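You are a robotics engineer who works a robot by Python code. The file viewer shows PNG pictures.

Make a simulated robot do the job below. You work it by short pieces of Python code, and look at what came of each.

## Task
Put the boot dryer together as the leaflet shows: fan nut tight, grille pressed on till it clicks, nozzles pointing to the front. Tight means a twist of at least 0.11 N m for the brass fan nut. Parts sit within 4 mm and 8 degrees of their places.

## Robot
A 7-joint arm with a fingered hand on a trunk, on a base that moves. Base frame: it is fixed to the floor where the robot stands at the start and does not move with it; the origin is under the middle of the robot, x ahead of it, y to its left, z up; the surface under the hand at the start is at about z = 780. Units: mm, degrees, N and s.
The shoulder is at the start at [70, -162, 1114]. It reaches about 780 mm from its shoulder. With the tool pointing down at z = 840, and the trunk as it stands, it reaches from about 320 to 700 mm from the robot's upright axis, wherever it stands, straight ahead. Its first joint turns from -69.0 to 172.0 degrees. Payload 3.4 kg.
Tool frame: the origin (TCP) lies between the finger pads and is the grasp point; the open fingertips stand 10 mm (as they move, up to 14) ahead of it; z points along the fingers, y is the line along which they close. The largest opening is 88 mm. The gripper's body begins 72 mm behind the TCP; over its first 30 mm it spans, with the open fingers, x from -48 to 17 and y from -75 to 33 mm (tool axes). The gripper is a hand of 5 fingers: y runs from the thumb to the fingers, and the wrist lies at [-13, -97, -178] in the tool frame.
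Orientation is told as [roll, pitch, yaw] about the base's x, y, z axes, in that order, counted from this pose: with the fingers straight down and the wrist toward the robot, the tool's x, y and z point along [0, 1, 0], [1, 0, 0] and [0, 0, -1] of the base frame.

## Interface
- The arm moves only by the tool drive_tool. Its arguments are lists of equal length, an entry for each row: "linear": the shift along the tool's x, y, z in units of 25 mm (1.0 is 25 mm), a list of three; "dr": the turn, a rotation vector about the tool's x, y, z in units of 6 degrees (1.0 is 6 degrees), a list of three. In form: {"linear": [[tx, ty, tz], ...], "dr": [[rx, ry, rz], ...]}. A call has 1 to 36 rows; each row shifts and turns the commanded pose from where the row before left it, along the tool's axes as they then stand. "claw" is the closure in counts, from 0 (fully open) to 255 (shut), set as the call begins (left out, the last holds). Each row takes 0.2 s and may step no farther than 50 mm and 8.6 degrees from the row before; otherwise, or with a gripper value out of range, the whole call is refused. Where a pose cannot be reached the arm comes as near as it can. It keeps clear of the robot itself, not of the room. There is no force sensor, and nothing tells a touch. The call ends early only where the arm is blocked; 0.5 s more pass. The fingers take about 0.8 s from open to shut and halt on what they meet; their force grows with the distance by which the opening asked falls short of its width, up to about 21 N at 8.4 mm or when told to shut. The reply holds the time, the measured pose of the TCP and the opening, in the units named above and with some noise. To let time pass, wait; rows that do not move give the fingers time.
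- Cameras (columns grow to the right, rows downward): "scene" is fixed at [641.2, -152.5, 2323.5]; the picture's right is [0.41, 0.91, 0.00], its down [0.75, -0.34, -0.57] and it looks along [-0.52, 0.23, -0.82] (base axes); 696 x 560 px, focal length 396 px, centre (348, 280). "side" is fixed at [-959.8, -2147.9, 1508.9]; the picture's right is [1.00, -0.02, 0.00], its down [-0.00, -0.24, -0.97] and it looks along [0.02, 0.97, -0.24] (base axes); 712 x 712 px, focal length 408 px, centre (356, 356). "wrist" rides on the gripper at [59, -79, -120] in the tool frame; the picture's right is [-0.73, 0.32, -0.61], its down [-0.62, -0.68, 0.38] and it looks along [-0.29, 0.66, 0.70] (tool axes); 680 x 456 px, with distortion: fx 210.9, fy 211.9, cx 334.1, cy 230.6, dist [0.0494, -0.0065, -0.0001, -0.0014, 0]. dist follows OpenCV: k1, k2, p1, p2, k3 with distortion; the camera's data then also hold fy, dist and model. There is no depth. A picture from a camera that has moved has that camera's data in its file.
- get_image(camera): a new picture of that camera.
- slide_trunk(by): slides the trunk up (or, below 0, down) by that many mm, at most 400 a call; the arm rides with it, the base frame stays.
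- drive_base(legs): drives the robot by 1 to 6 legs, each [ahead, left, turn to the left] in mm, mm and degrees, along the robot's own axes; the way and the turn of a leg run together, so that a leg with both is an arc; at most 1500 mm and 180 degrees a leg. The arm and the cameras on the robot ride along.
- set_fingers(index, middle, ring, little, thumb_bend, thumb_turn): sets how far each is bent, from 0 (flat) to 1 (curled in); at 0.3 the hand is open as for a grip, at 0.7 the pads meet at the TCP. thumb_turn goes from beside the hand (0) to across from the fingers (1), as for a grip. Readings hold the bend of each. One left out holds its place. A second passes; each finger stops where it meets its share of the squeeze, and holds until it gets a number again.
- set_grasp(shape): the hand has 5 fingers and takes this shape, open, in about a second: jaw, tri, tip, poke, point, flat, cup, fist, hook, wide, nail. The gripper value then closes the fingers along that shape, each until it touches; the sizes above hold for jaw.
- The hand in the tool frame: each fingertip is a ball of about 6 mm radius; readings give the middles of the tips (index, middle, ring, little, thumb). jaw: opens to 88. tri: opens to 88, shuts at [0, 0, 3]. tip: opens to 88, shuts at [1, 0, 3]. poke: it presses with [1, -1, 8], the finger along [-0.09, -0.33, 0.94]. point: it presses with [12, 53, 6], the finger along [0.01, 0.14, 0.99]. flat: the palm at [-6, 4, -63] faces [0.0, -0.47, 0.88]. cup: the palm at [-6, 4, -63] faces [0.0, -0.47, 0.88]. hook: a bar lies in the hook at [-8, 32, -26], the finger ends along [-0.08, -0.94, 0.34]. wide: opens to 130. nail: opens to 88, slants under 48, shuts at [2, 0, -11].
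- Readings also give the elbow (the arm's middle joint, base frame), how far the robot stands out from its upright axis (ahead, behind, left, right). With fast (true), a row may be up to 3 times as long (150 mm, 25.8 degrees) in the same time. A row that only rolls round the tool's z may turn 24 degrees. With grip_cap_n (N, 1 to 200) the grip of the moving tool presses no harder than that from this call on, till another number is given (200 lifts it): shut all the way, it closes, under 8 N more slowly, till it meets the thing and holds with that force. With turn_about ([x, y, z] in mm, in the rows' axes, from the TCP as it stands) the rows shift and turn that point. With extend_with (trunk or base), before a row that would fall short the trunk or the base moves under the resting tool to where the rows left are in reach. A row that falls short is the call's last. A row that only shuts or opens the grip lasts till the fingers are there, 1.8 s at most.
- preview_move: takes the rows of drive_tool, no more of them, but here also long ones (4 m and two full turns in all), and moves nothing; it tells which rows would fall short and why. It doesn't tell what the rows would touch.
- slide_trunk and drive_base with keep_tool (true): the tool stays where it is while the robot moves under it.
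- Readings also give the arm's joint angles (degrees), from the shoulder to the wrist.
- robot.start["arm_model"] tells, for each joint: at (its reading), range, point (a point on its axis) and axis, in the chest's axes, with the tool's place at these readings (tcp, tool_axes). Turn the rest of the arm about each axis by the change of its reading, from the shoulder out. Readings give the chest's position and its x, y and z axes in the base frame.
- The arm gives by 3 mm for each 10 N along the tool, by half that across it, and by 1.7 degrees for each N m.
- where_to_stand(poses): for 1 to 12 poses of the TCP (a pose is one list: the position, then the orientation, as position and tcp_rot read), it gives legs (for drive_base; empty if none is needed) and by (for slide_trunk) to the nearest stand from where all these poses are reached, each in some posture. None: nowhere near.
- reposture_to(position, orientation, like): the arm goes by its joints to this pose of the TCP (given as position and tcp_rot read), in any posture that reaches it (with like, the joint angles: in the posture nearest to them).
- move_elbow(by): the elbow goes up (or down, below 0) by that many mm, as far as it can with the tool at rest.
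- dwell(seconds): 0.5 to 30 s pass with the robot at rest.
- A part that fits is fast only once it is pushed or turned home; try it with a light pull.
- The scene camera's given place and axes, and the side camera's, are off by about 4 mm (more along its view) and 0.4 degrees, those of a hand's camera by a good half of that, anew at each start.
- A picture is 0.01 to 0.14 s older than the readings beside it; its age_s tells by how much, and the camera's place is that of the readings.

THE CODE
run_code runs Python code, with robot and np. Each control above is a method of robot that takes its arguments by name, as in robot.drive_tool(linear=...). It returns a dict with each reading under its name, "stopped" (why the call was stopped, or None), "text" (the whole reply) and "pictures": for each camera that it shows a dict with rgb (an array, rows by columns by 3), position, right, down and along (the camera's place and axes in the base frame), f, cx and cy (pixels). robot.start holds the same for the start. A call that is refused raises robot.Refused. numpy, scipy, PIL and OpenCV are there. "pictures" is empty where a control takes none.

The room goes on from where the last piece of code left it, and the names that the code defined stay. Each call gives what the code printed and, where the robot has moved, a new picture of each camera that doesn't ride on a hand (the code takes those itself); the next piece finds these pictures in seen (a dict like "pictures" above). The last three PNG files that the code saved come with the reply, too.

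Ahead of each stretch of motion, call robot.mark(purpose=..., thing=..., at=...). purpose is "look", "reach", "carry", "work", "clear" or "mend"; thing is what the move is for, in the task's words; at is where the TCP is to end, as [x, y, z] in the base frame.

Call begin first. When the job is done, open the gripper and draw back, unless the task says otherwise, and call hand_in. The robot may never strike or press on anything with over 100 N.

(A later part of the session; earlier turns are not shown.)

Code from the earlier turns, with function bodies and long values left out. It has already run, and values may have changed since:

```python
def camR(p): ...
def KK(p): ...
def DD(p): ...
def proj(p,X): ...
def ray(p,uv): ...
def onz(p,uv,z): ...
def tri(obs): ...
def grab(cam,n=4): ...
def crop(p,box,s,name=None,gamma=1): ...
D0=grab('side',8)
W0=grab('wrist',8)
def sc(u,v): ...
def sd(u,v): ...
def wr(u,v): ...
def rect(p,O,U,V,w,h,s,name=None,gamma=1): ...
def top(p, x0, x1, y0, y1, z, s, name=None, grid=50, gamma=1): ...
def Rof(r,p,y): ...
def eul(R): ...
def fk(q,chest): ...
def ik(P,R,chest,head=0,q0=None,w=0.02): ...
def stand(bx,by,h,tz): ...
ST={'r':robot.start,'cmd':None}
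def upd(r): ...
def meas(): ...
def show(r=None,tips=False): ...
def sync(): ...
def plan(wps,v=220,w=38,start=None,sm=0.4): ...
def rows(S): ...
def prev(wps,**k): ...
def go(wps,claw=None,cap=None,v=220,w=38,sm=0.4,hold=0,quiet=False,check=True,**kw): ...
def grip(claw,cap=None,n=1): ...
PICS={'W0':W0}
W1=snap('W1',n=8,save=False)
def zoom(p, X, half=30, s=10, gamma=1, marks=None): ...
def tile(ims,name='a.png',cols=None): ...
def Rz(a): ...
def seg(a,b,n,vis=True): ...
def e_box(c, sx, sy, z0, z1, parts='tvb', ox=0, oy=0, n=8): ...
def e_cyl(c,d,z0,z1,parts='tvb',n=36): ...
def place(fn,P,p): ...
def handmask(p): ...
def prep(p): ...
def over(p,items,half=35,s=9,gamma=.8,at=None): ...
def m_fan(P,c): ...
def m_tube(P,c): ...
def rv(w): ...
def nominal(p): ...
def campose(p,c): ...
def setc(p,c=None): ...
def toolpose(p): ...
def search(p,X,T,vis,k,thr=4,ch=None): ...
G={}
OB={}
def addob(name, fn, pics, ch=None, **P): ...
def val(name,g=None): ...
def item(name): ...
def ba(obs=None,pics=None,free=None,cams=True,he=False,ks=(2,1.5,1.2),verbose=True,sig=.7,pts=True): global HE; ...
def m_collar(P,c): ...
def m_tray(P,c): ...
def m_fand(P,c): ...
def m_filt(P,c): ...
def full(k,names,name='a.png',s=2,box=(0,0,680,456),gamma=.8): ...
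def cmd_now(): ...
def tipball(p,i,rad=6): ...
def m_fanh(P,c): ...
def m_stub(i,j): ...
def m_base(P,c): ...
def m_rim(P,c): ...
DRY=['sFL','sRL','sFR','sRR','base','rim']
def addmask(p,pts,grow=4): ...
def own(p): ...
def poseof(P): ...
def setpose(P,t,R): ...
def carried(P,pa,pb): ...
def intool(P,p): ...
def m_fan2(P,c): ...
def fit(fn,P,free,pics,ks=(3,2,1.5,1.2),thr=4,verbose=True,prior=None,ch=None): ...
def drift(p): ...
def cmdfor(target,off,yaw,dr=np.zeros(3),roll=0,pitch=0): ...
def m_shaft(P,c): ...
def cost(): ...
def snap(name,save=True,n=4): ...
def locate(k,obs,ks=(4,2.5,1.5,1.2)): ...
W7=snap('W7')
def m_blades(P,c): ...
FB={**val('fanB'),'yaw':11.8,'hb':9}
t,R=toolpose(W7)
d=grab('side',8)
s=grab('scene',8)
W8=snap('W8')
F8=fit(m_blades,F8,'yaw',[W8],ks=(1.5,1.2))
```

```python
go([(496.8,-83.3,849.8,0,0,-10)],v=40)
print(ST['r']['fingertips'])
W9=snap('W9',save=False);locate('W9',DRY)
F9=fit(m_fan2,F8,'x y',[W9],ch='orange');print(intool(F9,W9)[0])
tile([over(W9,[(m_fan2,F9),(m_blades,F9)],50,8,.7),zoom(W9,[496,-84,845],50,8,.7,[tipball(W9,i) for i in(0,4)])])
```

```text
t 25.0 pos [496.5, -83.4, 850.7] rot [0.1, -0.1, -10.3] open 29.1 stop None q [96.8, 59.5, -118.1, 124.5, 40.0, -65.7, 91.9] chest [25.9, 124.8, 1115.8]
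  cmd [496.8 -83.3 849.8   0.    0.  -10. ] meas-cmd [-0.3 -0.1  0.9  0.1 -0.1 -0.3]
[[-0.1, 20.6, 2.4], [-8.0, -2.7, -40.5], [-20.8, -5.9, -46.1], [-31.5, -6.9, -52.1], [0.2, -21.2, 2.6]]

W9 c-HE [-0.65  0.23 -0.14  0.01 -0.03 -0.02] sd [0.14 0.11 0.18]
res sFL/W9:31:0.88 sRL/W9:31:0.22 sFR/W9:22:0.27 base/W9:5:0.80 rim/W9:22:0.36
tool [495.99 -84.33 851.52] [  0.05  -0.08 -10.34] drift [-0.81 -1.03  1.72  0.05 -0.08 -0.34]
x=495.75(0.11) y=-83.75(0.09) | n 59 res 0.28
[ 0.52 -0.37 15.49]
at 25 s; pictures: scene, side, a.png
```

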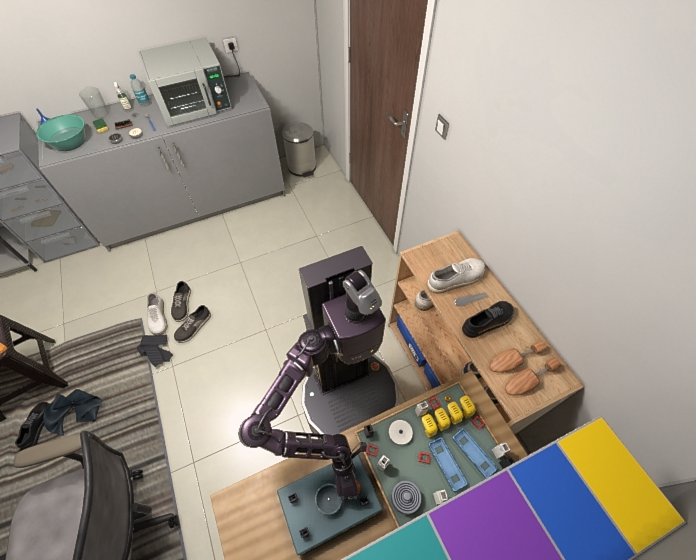

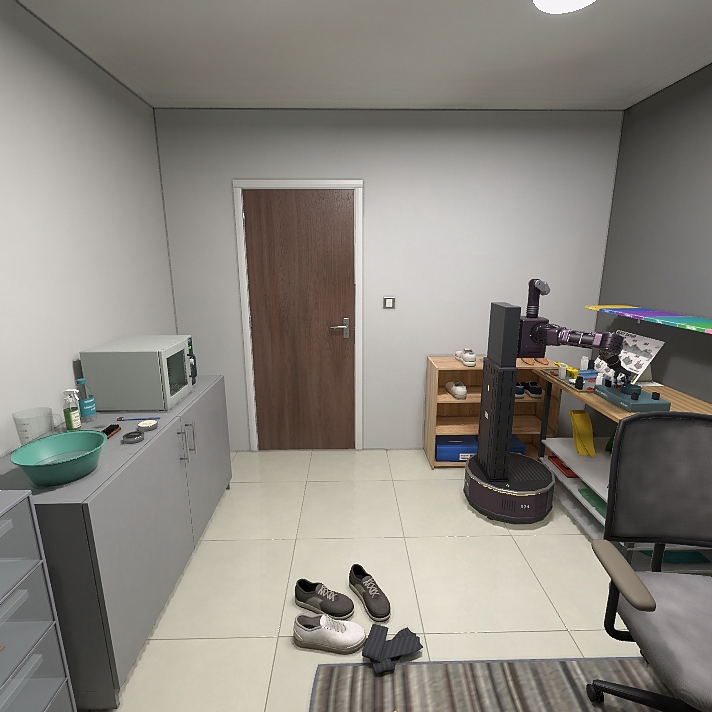

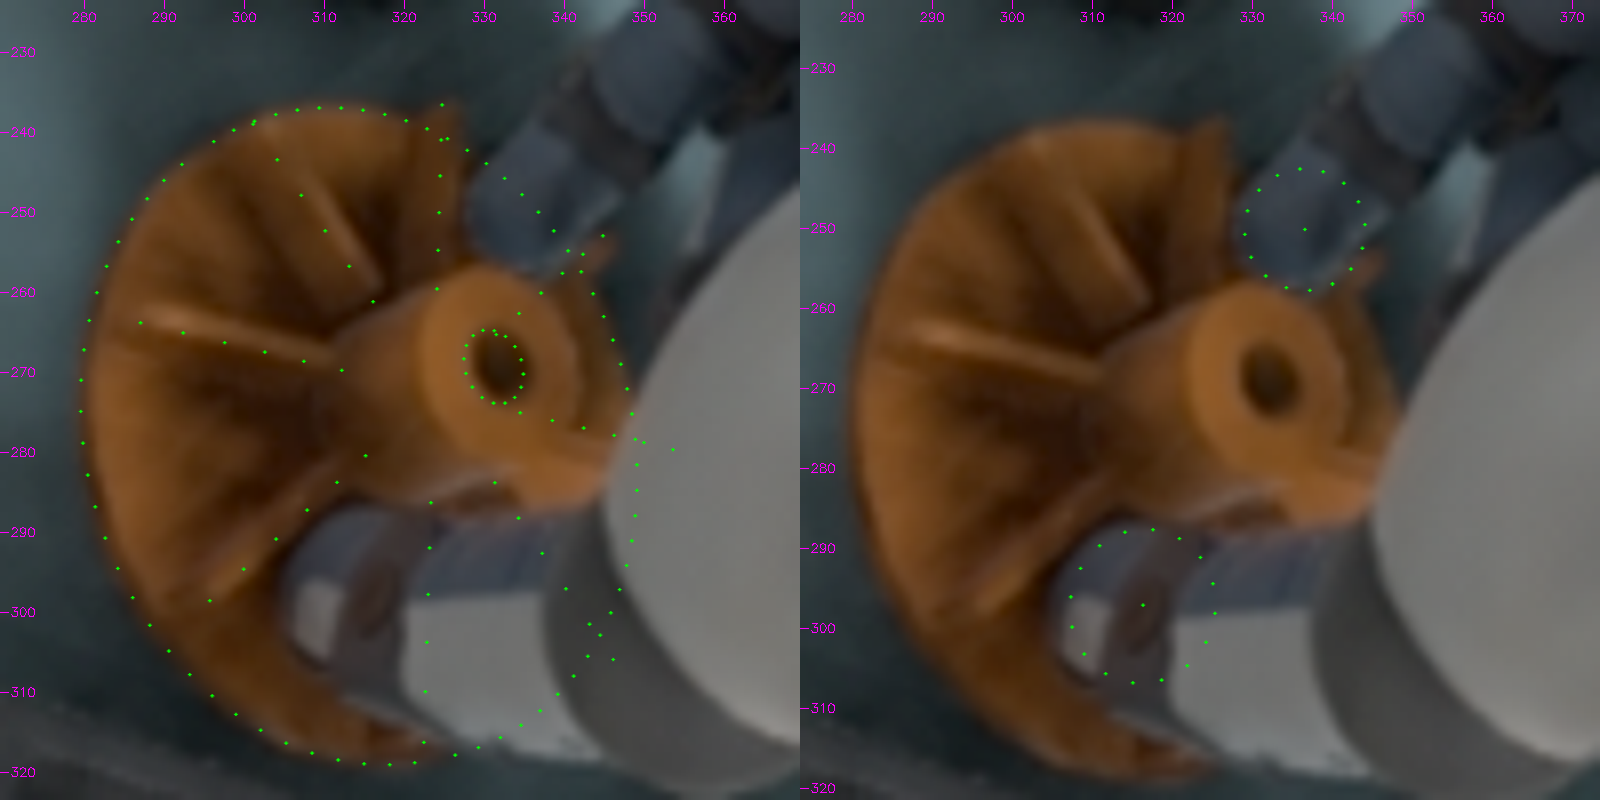

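```python
grip(255,cap=6)
W10=snap('W10',save=False);locate('W10',DRY)
F10=fit(m_fan2,F9,'x y',[W10],ch='orange');offF=intool(F10,W10)[0];print(offF)
if ST['r']['opening']>10:
    robot.mark(purpose='carry',thing='fan',at=[496,-163,852])
    c=cmdfor([G['d.x'],G['d.y'],872],offF,-10,drift(W9));print(c)
    go([(496.8,-83.3,865,0,0,-10,40),(496.8,-84,899,0,0,-10,100),(c[0],c[1],899,0,0,-10,140),(*c,50)])
    print(ST['r']['fingertips'])
    W11=snap('W11');F11=carried(F10,W10,W11);addmask(W11,proj(W11,place(m_fanh,F11,W11)[0]));locate('W11',DRY)
    F11=fit(m_fan2,carried(F10,W10,W11),'x y rx ry',[own(W11)],ch='orange');print(F11,intool(F11,W11))
    tile([over(W10,[(m_fan2,F10)],60,7,.7),over(W11,[(m_fan2,F11),item('rim')],60,7,.7)])
```

```text
t 25.9 pos [495.8, -82.6, 852.3] rot [0.2, -0.1, -10.3] open 11.1 stop None q [96.9, 59.5, -118.0, 124.6, 40.1, -65.8, 91.8] chest [25.7, 124.9, 1115.9]
  cmd [496.8 -83.3 849.8   0.    0.  -10. ] meas-cmd [-1.   0.7  2.5  0.2 -0.1 -0.3]
  tips [[0.1, 16.1, 4.0], [-8.0, -2.7, -40.5], [-20.8, -5.9, -46.1], [-31.5, -6.9, -52.1], [0.1, -12.6, 3.1]] bend [0.6, 0.93, 0.95, 0.97, 0.66, 1.0]

W10 c-HE [-0.61  0.91 -0.24  0.01 -0.03 -0.04] sd [0.14 0.11 0.18]
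res sFL/W10:27:0.88 sRL/W10:28:0.16 sFR/W10:22:0.15 base/W10:4:0.69 rim/W10:23:0.26
tool [496.04 -83.78 852.68] [  0.09  -0.04 -10.31] drift [-0.76 -0.48  2.88  0.09 -0.04 -0.31]
x=497.69(0.17) y=-83.62(0.14) | n 61 res 0.38
[ 0.43  1.57 16.66]
[ 495.06 -162.58  886.94    0.      0.    -10.  ]
t 28.2 pos [492.8, -161.5, 888.5] rot [0.1, -0.1, -10.3] open 3.3 stop None q [105.5, 73.8, -118.3, 122.2, 50.4, -60.1, 71.9] chest [24.9, 124.3, 1113.8]
  cmd [ 495.06 -162.58  886.94    0.      0.    -10.  ] meas-cmd [-2.26  1.08  1.56  0.1  -0.1  -0.3 ]
[[-0.3, 13.6, 3.9], [-6.8, -2.5, -50.0], [-20.8, -5.1, -53.6], [-31.1, -5.0, -58.5], [-0.7, -10.4, 3.9]]

W11 c-HE [ 0.14  1.31  0.06 -0.04 -0.02  0.01] sd [0.08 0.07 0.13]
res sFL/W11:33:0.60 sRL/W11:34:0.41 sFR/W11:33:0.45 base/W11:38:0.99 rim/W11:43:0.27
tool [ 493.97 -162.37  888.35] [  0.09  -0.14 -10.35] drift [-1.08  0.21  1.41  0.09 -0.14 -0.35]
x=494.54(0.11) y=-162.32(0.13) rx=-1.61(0.71) ry=0.28(0.56) | n 56 res 0.28
{'x': 494.54027787952606, 'y': -162.31841032544025, 'z': 871.6935399486005, 'D': np.float64(61.37251216820204), 'h0': 2.5, 'd': np.float64(17.786942183781953), 'h': np.float64(18.210906421645348), 'dh': np.float64(6.637807435837421), 'yaw': 13.232695334824344, 'hb': 9, 'rx': -1.6066879462861738, 'ry': 0.27636990711174075} (array([ 0.13,  0.51, 16.65]), array([[ 0.4 ,  0.92,  0.03],
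       [ 0.92, -0.4 ,  0.  ],
       [ 0.01,  0.03, -1.  ]]))
at 28 s; pictures: scene, side, w.png, a.png
```

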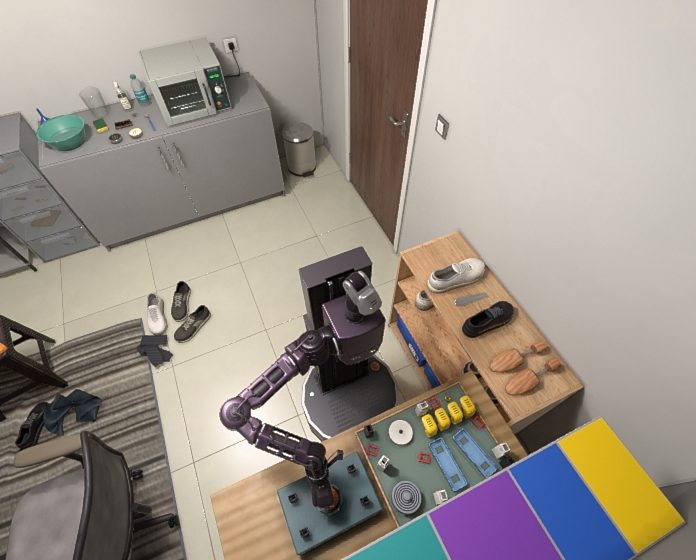

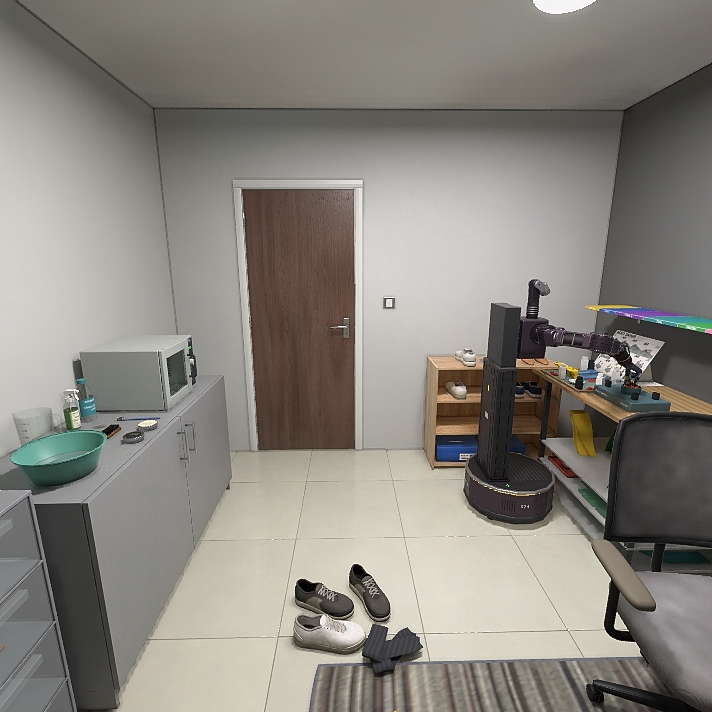

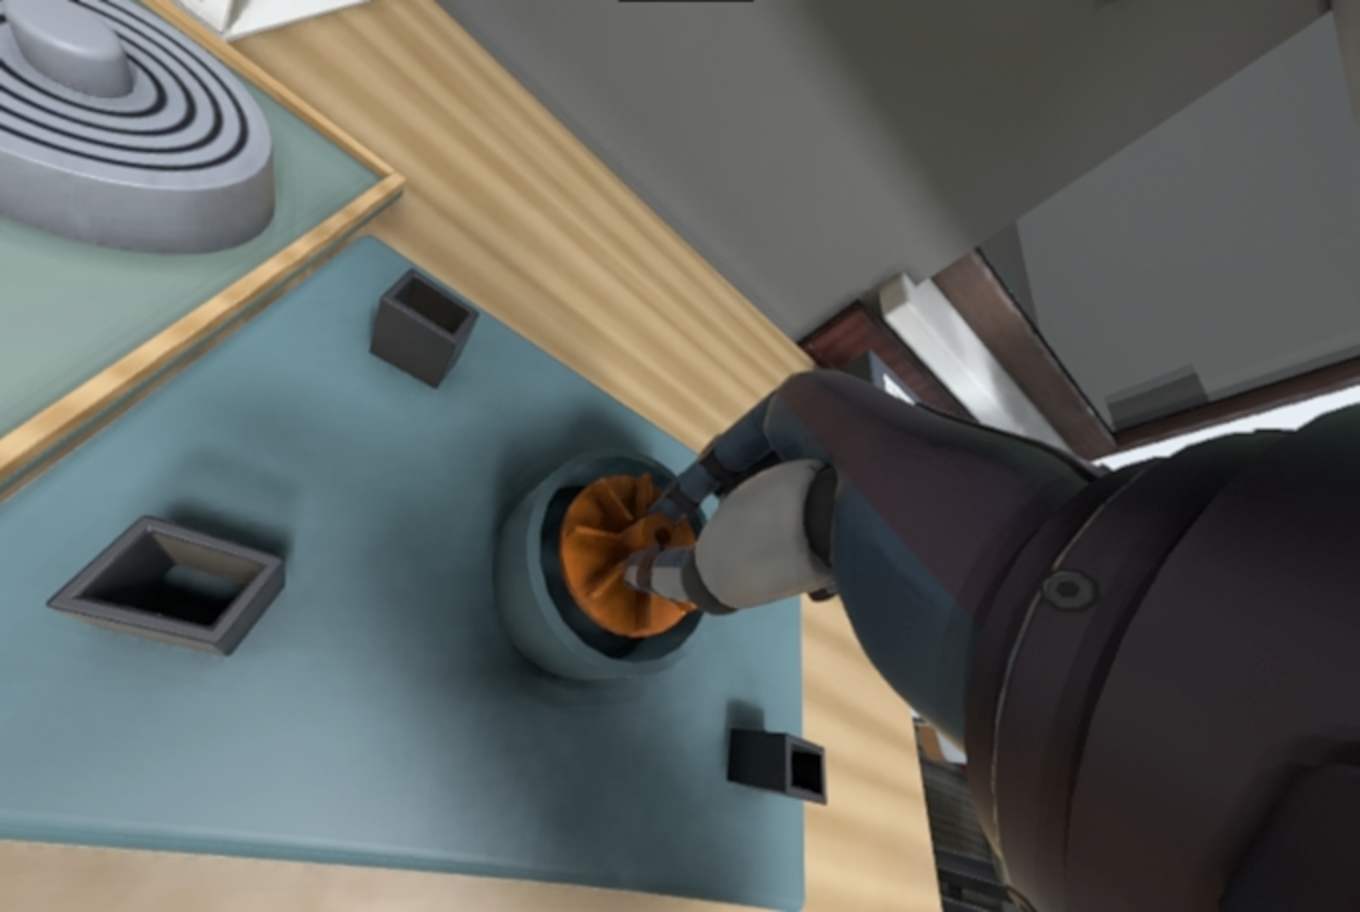

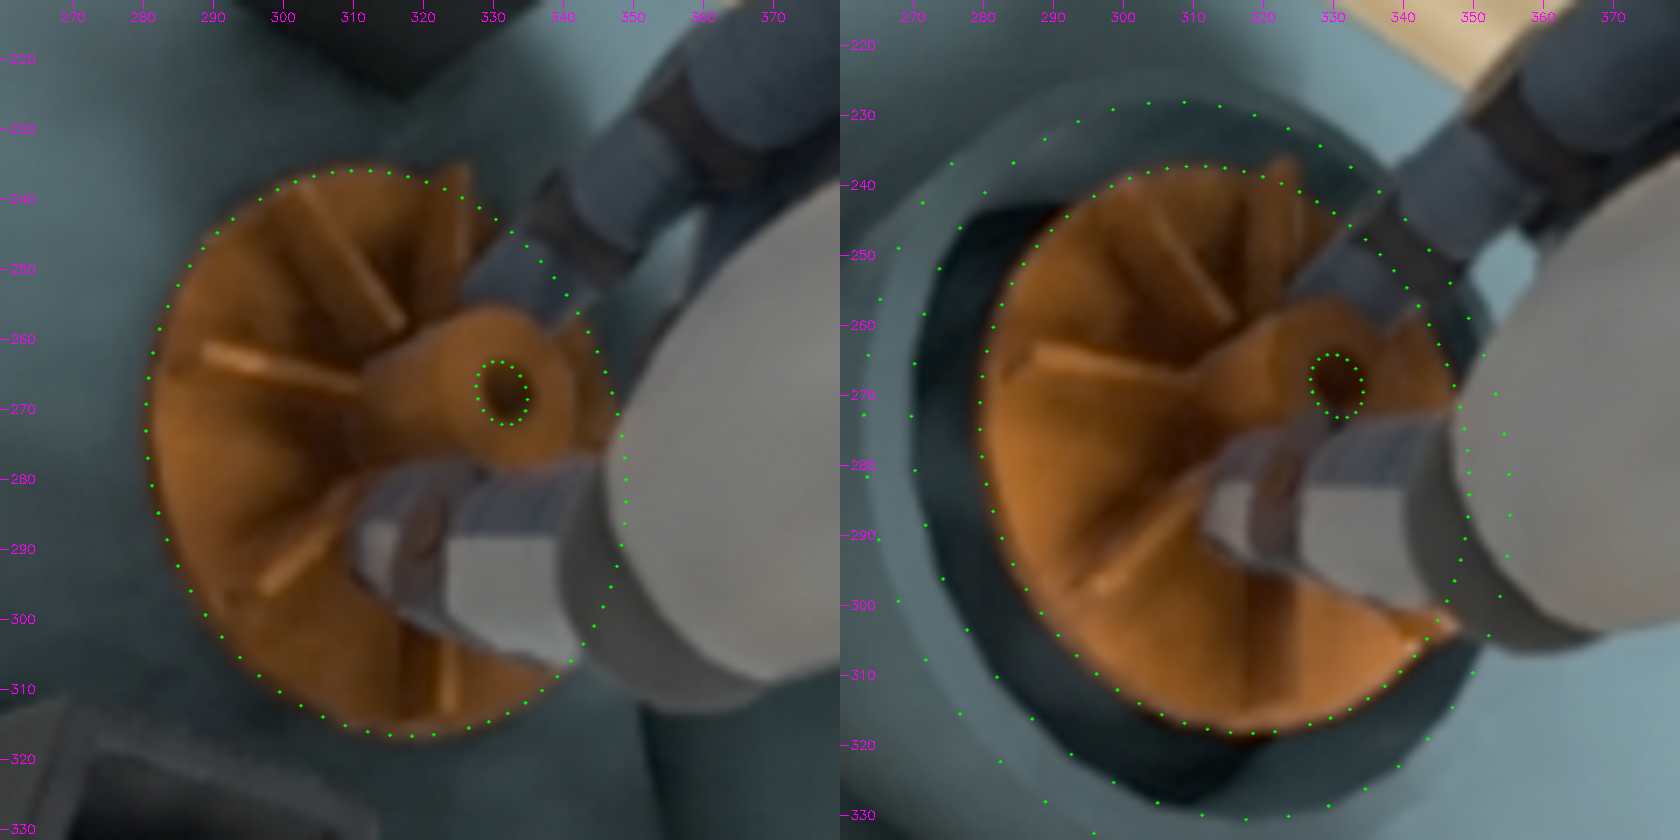

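```python
def rel(dx=0,dy=0,dz=0,dyaw=0,v=None):
    c=ST['cmd']+[dx,dy,dz,0,0,dyaw]
    return tuple(c) if v is None else (*c,v)
dx,dy=G['d.x']-F11['x'],G['d.y']-F11['y']
go([rel(dx,dy,-4),rel(dx,dy,-16)],v=25);print(ST['r']['fingertips'])
W12=snap('W12',save=False);addmask(W12,proj(W12,place(m_fanh,carried(F11,W11,W12),W12)[0]));locate('W12',DRY)
F12=fit(m_fan2,carried(F11,W11,W12),'x y rx ry',[own(W12)],ch='orange');print(F12['z'],intool(F12,W12))
tile([over(W12,[(m_fan2,carried(F11,W11,W12)),item('rim')],60,7,.7),zoom(W12,(320,275),60,7,.6)])
```

```text
t 29.7 pos [495.5, -163.3, 872.3] rot [0.1, 0.0, -10.3] open 3.0 stop None q [103.0, 73.0, -118.8, 120.9, 47.9, -58.2, 73.4] chest [24.9, 124.0, 1113.7]
  cmd [ 496.4  -163.72  870.94    0.      0.    -10.  ] meas-cmd [-0.9   0.42  1.36  0.1   0.   -0.3 ]
[[0.8, 12.0, 4.0], [-6.8, -2.5, -50.0], [-21.0, -4.1, -55.1], [-31.1, -5.0, -58.5], [1.0, -10.4, 4.0]]

W12 c-HE [ 0.1   0.88 -0.11  0.01  0.01  0.06] sd [0.07 0.07 0.12]
res sFL/W12:26:0.50 sRL/W12:35:0.41 sFR/W12:36:0.19 base/W12:20:0.48 rim/W12:36:0.34
tool [ 496.05 -163.69  872.77] [  0.08   0.09 -10.37] drift [-0.35  0.04  1.83  0.08  0.09 -0.37]
x=495.86(0.18) y=-163.38(0.20) rx=-3.78(1.11) ry=3.50(0.74) | n 54 res 0.28
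856.1180409302424 (array([ 0.24, -0.22, 16.65]), array([[ 0.4 ,  0.91,  0.08],
       [ 0.91, -0.4 ,  0.05],
       [ 0.07,  0.05, -1.  ]]))
at 30 s; pictures: scene, side, a.png
```

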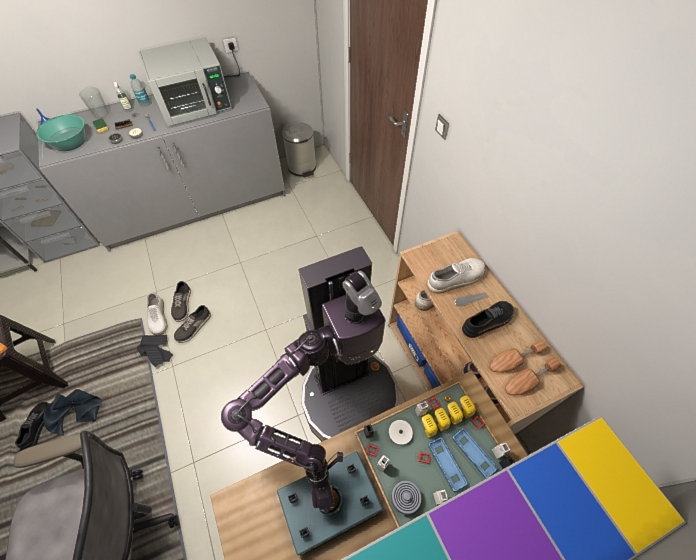

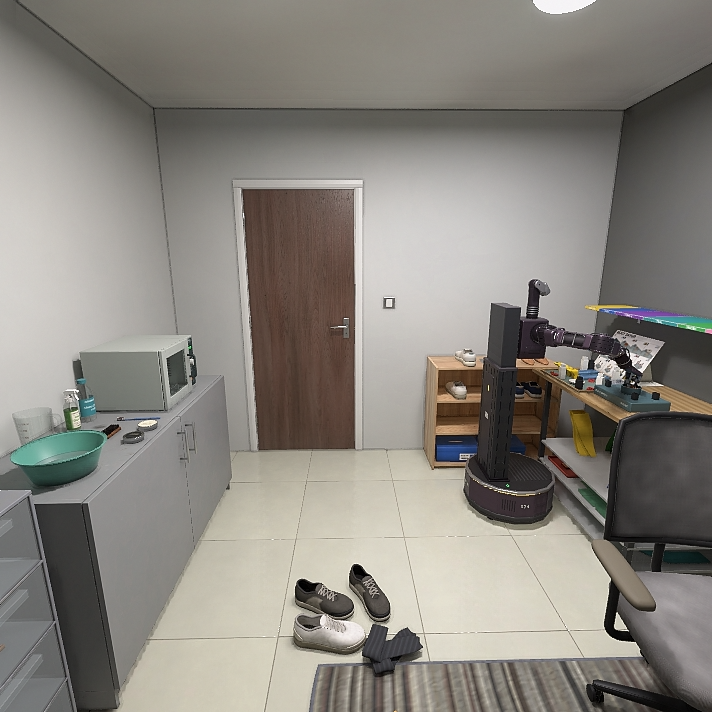

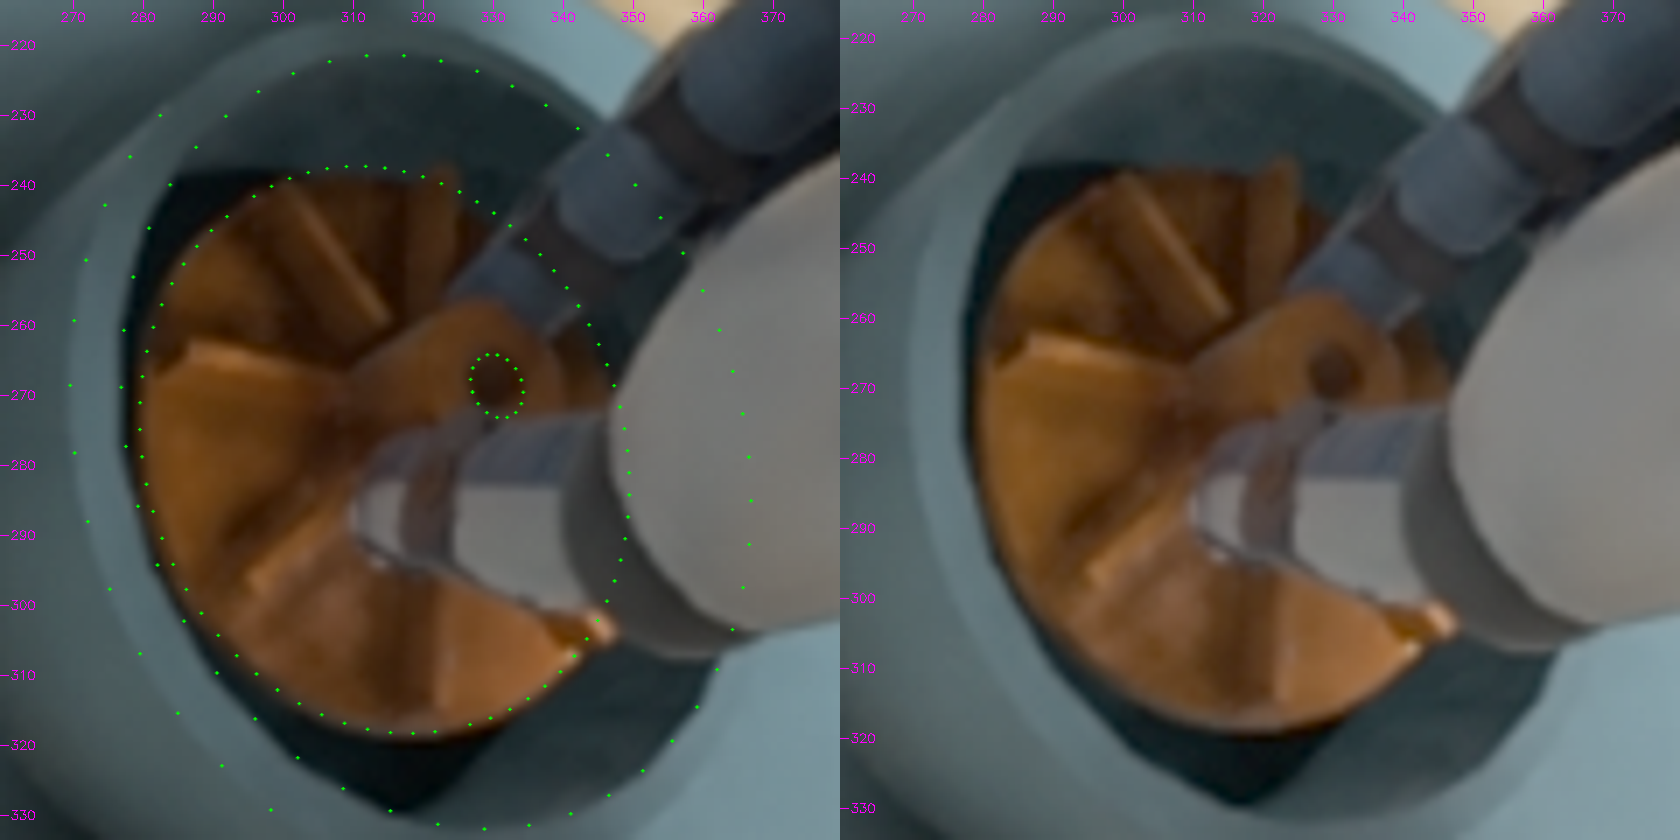

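```python
go([rel(0,0,-18.5)],v=30);print(ST['r']['fingertips'])
W13=snap('W13',save=False)
robot.mark(purpose='clear',thing='fan',at=[490,-150,930])
grip(185,n=3)
go([rel(0,0,35,0,70),(488,-150,935,0,0,5)])
W14=snap('W14');locate('W14',DRY)
FS={**val('fanB'),'x':G['d.x'],'y':G['d.y']}
tile([zoom(W13,(320,275),60,7,.6),over(W14,[(m_fan,FS)],60,7,.6)])
```

```text
t 31.0 pos [495.2, -163.4, 854.7] rot [0.2, -0.1, -10.3] open 2.3 stop None q [101.2, 72.1, -121.2, 120.0, 44.1, -55.7, 76.5] chest [25.9, 124.1, 1114.3]
  cmd [ 496.4  -163.72  852.44    0.      0.    -10.  ] meas-cmd [-1.2   0.32  2.26  0.2  -0.1  -0.3 ]
[[0.3, 12.0, 3.6], [-6.8, -2.5, -50.0], [-21.0, -4.1, -55.1], [-31.1, -5.0, -58.5], [1.0, -10.4, 4.0]]
t 32.7 pos [495.3, -163.4, 854.7] rot [0.1, -0.1, -10.3] open 27.6 stop None q [101.2, 72.1, -121.2, 120.0, 44.1, -55.8, 76.6] chest [25.9, 124.2, 1114.3]
  cmd [ 496.4  -163.72  852.44    0.      0.    -10.  ] meas-cmd [-1.1   0.32  2.26  0.1  -0.1  -0.3 ]
  tips [[0.1, 19.0, 3.0], [-7.5, -3.6, -39.6], [-20.0, -6.1, -46.9], [-30.7, -6.2, -52.9], [1.0, -18.9, 2.2]] bend [0.58, 0.93, 0.96, 0.97, 0.57, 1.0]
t 35.1 pos [488.3, -149.9, 934.7] rot [0.4, -0.1, 5.1] open 27.6 stop None q [111.7, 77.3, -114.8, 122.6, 65.2, -57.0, 48.3] chest [25.9, 124.2, 1114.3]
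  cmd [ 488. -150.  935.    0.    0.    5.] meas-cmd [ 0.3  0.1 -0.3  0.4 -0.1  0.1]

W14 c-HE [-0.4  -0.58 -0.79  0.   -0.03  0.03] sd [0.12 0.1  0.17]
res sFL/W14:36:0.37 sRL/W14:36:0.29 sFR/W14:36:0.24 sRR/W14:6:0.26 base/W14:26:0.75 rim/W14:53:0.23
tool [ 487.78 -150.35  936.03] [ 0.26 -0.18  4.95] drift [-0.22 -0.35  1.03  0.26 -0.18 -0.05]
at 35 s; pictures: scene, side, w.png, a.png
```

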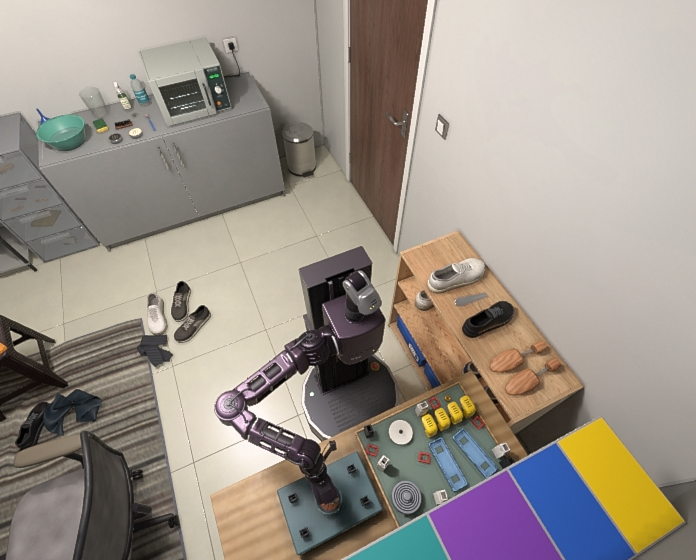

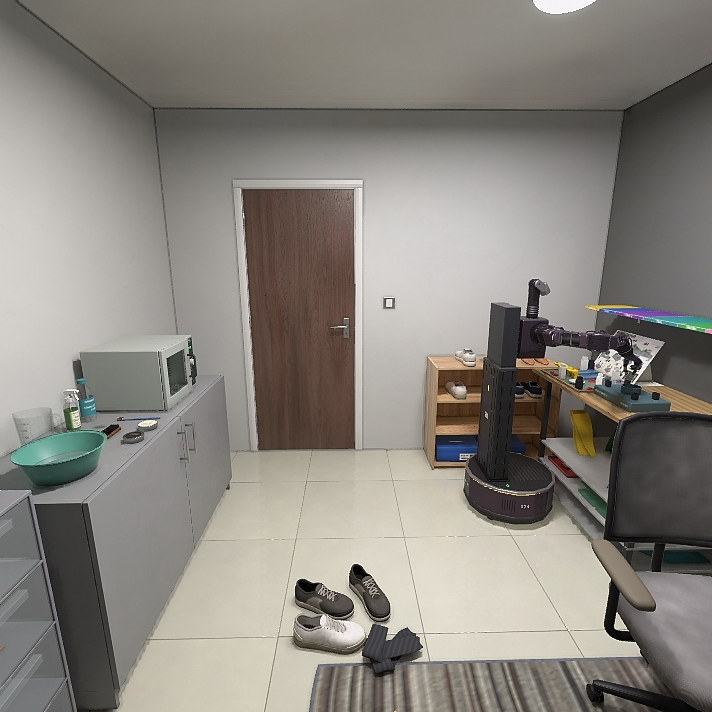

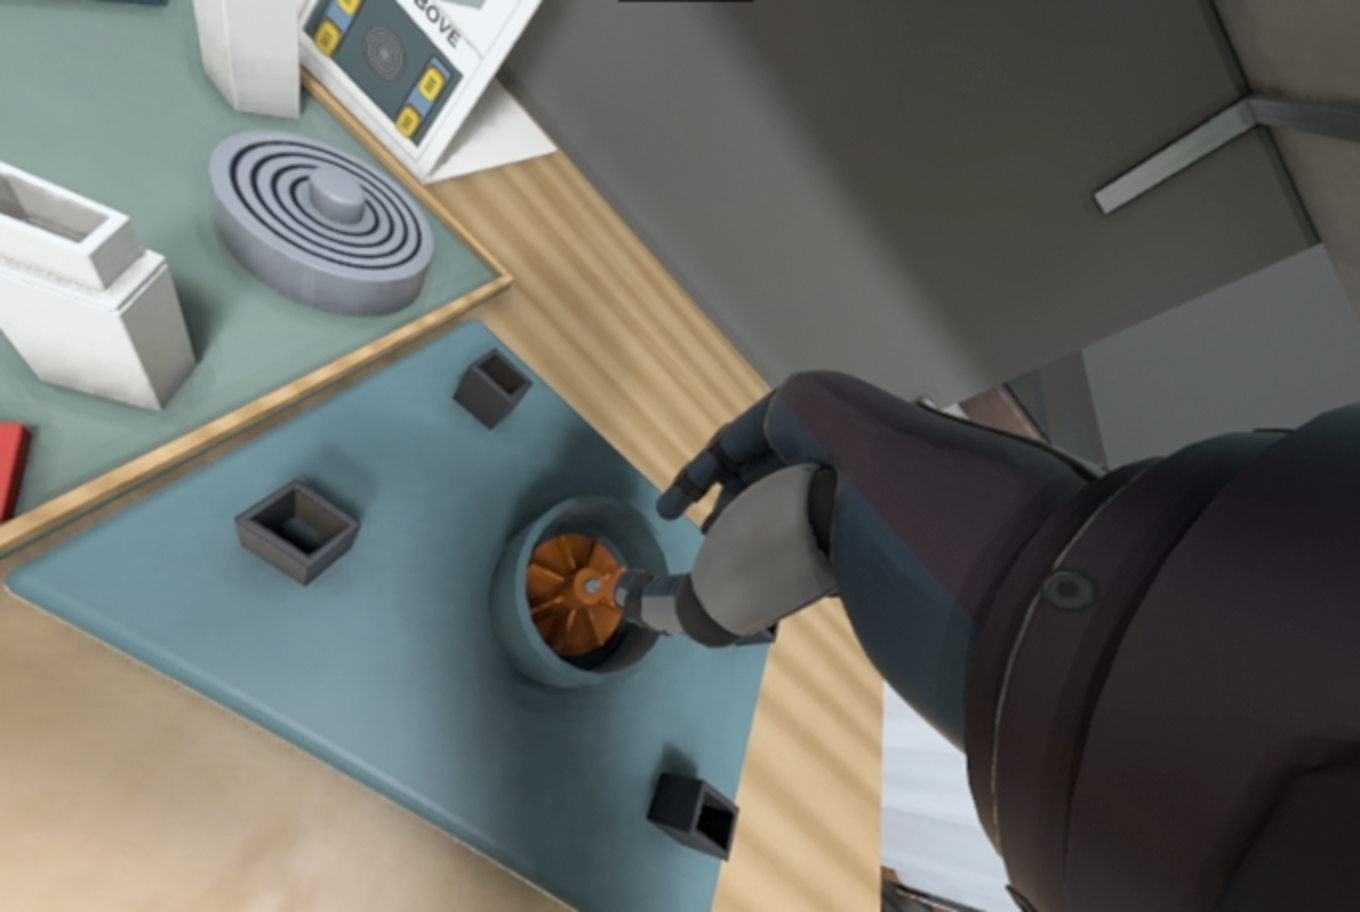

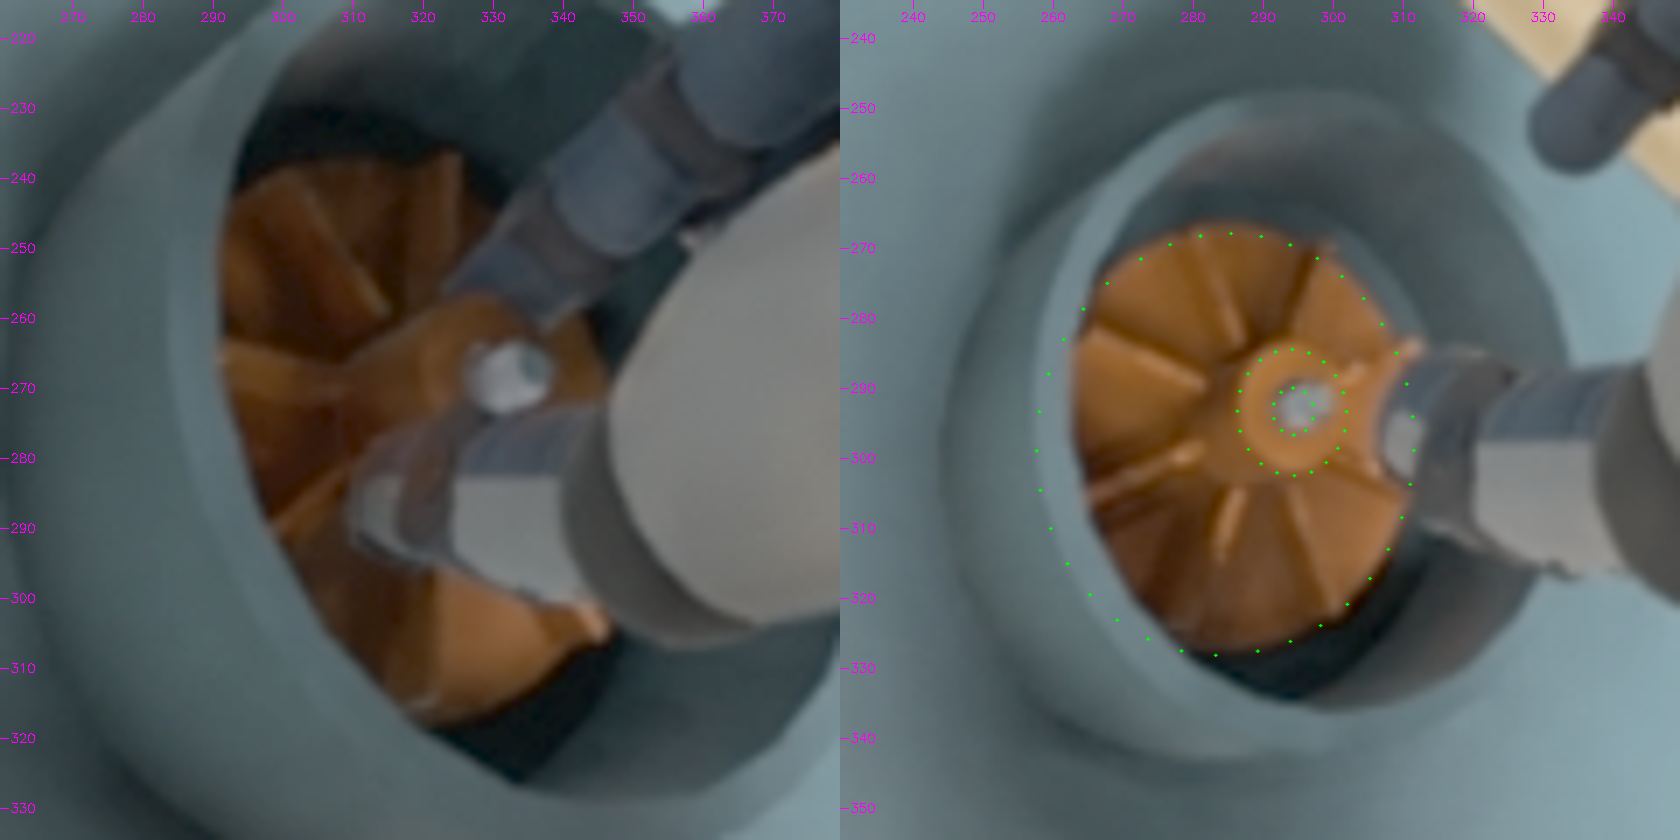

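```python
for n,a,b in[('N1 slot front',(434/4-.5,80+608/4-.5),(10+768/4-.5,140+676/4-.5)),('N1 slot rear',(548/4-.5,80+551/4-.5),(10+824/4-.5,140+607/4-.5)),('N2 slot front',(213/4-.5,80+477/4-.5),(10+590/4-.5,140+583/4-.5)),('N2 slot rear',(323/4-.5,80+426/4-.5),(10+660/4-.5,140+514/4-.5))]:
    print(n,tri([(W0,a),(W1,b)]))
for z in(798,802,806):print(z,onz(W1,(10+158/4-.5,140+622/4-.5),z))
top(W1,320,500,230,480,838,4,'a.png',grid=25)
tile([zoom(W1,wr(99,593),25,12,.8),zoom(W0,wr(250,450),60,6,.8),zoom(W1,wr(120,440),65,5,.8),zoom(D0,[430,330,810],25,14,.8)],'b.png',cols=2)
```

```text
N1 slot front (array([406.88, 263.36, 850.41]), [array([ 1.1, -0.6]), array([-0.8,  0.7])])
N1 slot rear (array([435.17, 262.26, 842.91]), [array([-1.3,  0.7]), array([ 0.9, -0.8])])
N2 slot front (array([408.02, 317.66, 846.44]), [array([-0.1,  0. ]), array([ 0.1, -0.1])])
N2 slot rear (array([432.87, 318.2 , 844.99]), [array([-0.3,  0.1]), array([ 0.2, -0.1])])
798 [364.46 388.1  798.  ]
802 [364.3  386.98 802.  ]
806 [364.15 385.85 806.  ]
at 35 s; pictures: a.png, b.png
```

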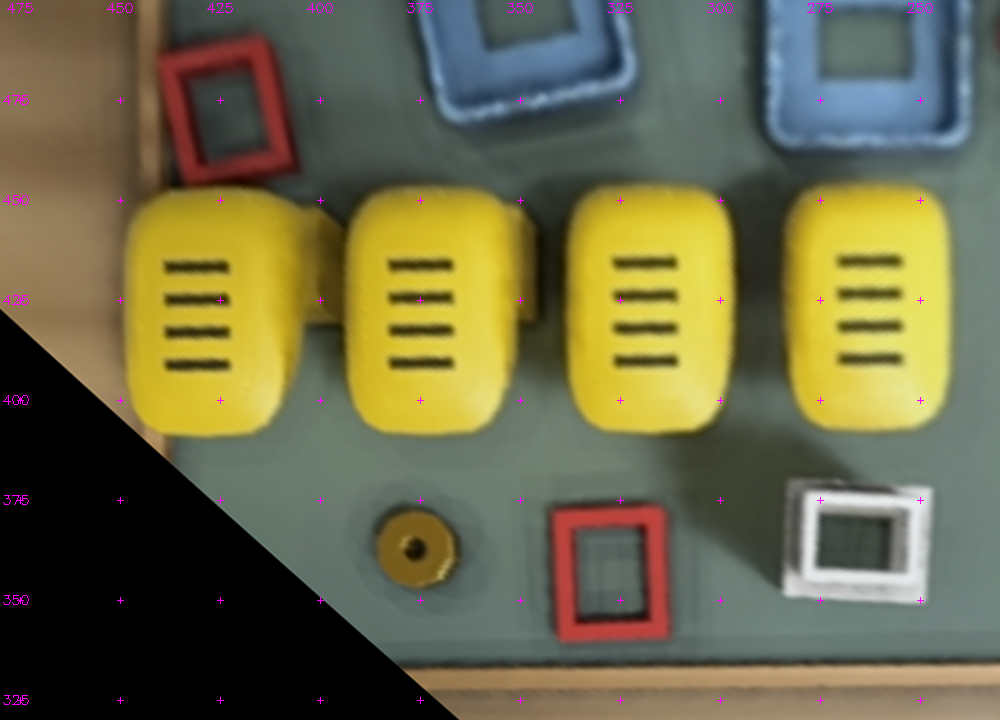

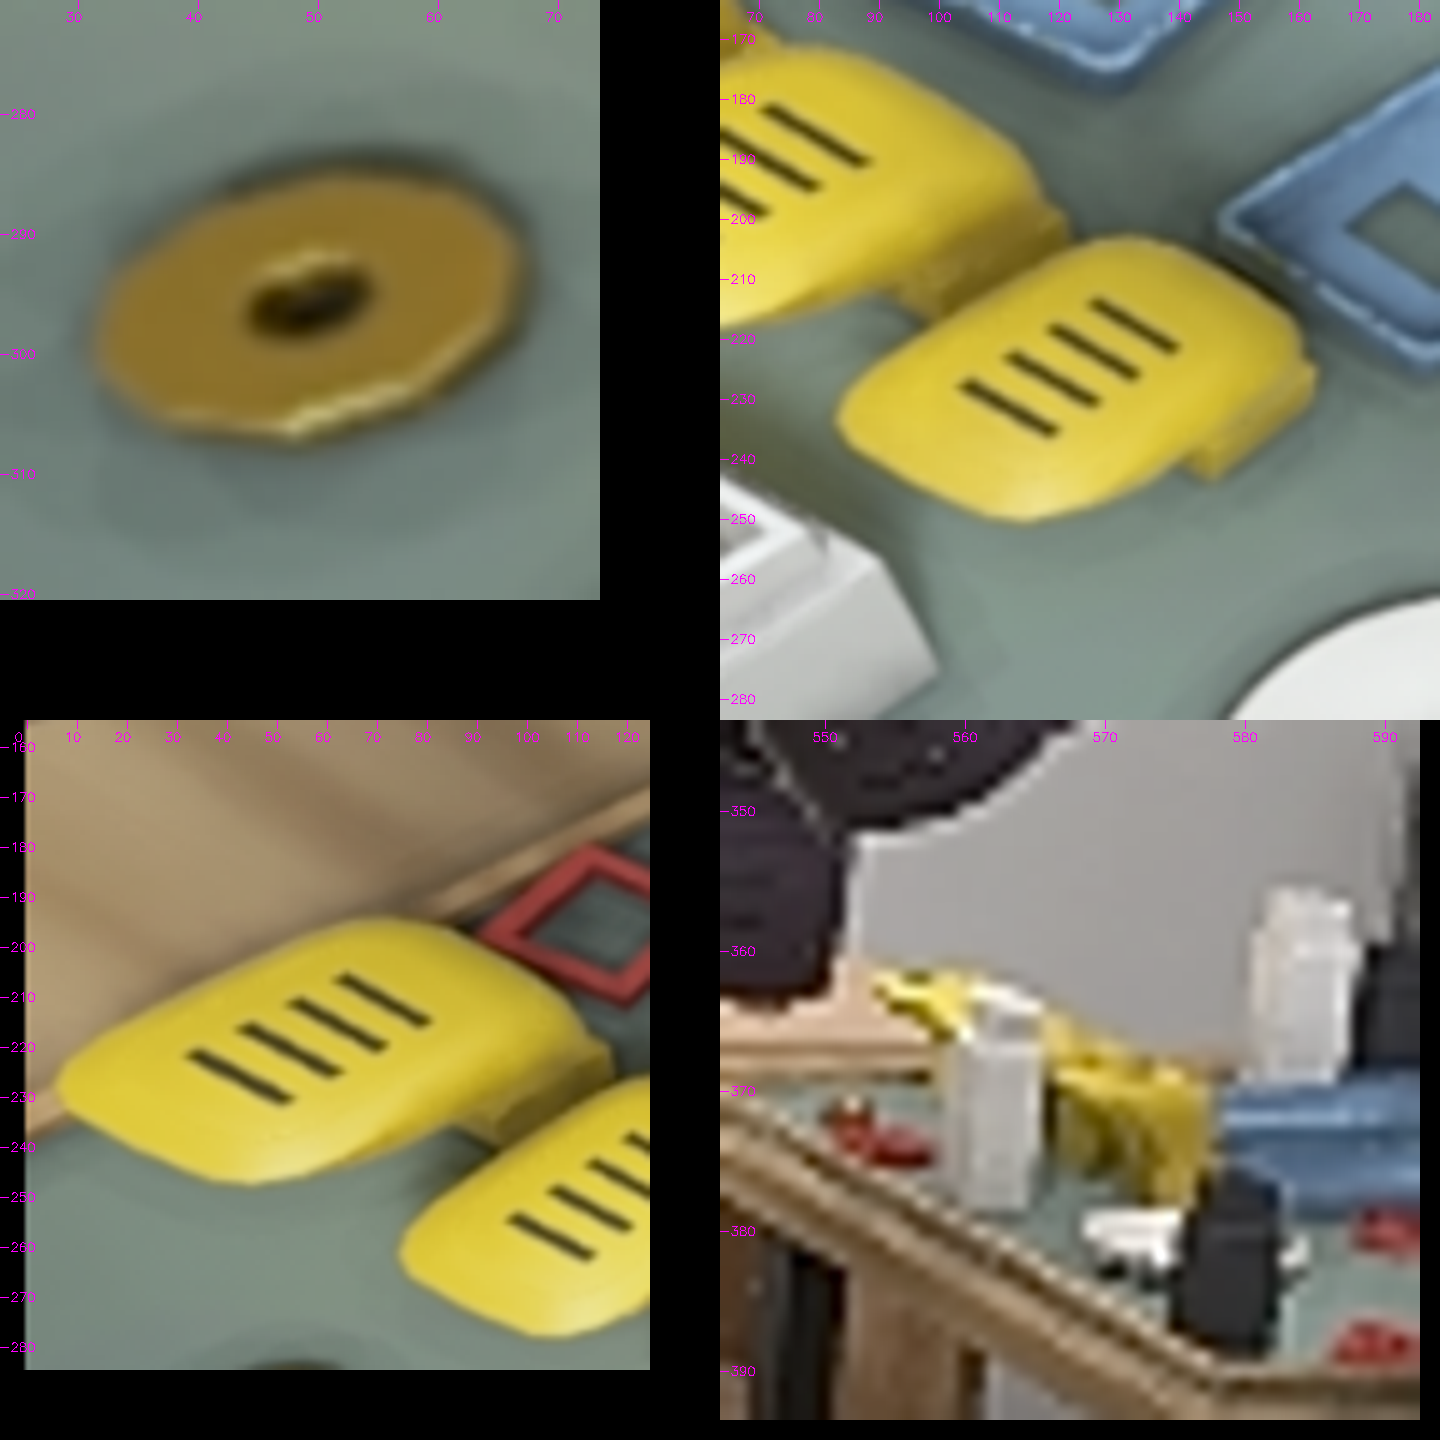

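```python
wp=[(440,100,945,-15,0,50),(375,350,935,-36,0,85),(345,387,860,-40,0,90)]
prev(wp);prev(wp+[(364,387,799,-40,0,90)])
c=np.array([25,125,1114.])
q0=np.array(ST['r']['joint angles'])
q,e,pts=ik([364,387,799],Rof(-40,0,90),c,0,q0=q0);print(q,e,pts)
for roll in(-40,0):
  for yaw in range(-90,181,30):
    q,e,pts=ik([496,-163,868],Rof(roll,0,yaw),c,0,q0=[100,70,-120,115,60,-50,70-yaw]);print(roll,yaw,np.round(q),round(e,1),np.round(pts[3]))
```

```text
17 rows: every row is in reach
fingertips at the last pose, as now bent (base frame): [[346.0, 406.0, 858.0], [324.0, 383.0, 896.0], [330.0, 381.0, 909.0], [333.0, 380.0, 920.0], [344.0, 368.0, 858.0]]
18 rows: every row is in reach
fingertips at the last pose, as now bent (base frame): [[365.0, 406.0, 797.0], [343.0, 383.0, 835.0], [350.0, 381.0, 849.0], [353.0, 380.0, 859.0], [364.0, 368.0, 798.0]]
[  79.83  -17.29 -118.63  102.4    16.64  -65.66   45.9 ] 0.014346877102263952 [[  94.2    30.6  1114.1 ]
 [  94.24  -35.9  1114.18]
 [ 181.35   -8.4  1098.52]
 [ 374.92   79.8  1050.02]
 [ 354.3   156.19 1010.96]
 [ 259.35  290.21  943.41]
 [ 287.6   323.18  909.81]]
-40 -90 [ 110.   32. -146.   84.  103.  -80.  113.] 77.0 [ 358. -184. 1184.]
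-40 -60 [ 111.   29. -146.   91.   87.  -80.   99.] 47.9 [ 361. -173. 1194.]
-40 -30 [ 114.   32. -146.  106.   67.  -80.   92.] 21.7 [ 351. -185. 1203.]
-40 0 [ 114.   44. -146.  123.   37.  -80.   82.] 1.9 [ 318. -237. 1189.]
-40 30 [  96.   71. -121.  130.   17.  -63.   42.] 0.0 [ 220. -319. 1112.]
-40 60 [  96.   83. -120.  123.   34.  -27.    1.] 0.0 [ 159. -339. 1107.]
-40 90 [  84.   83. -104.  107.  126.  -28. -109.] 0.1 [ 157. -339. 1101.]
-40 120 [  76.   74.  -92.   86.  143.  -62. -144.] 0.0 [ 203. -325. 1086.]
-40 150 [  99.   60. -127.   71.  155.  -80. -171.] 17.0 [ 271. -291. 1125.]
-40 180 [ 104.   56. -127.   82.  138.  -80. -171.] 79.9 [ 283. -281. 1142.]
0 -90 [ 117.   36. -146.  104.   84.  -80.  151.] 0.0 [ 335. -206. 1212.]
0 -60 [ 114.   50. -137.  116.   60.  -80.  131.] 0.0 [ 297. -261. 1182.]
0 -30 [ 105.   66. -123.  121.   46.  -71.   98.] 0.0 [ 241. -308. 1137.]
0 0 [ 101.   75. -117.  119.   52.  -50.   60.] 0.0 [ 199. -328. 1121.]
0 30 [ 100.   77. -116.  109.   85.  -37.    3.] 0.0 [ 191. -331. 1119.]
0 60 [  88.   73. -101.   95.  117.  -50.  -51.] 0.0 [ 212. -323. 1105.]
0 90 [ 84.  64. -95.  79. 127. -72. -84.] 0.0 [ 254. -301. 1094.]
0 120 [ 106.   47. -139.   66.  152.  -80. -124.] 0.1 [ 317. -247. 1157.]
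0 150 [ 110.   41. -146.   72.  146.  -80. -144.] 24.6 [ 332. -225. 1177.]
0 180 [ 112.   37. -146.   80.  131.  -80. -160.] 37.6 [ 340. -211. 1188.]
at 35 s; pictures: scene, side
```

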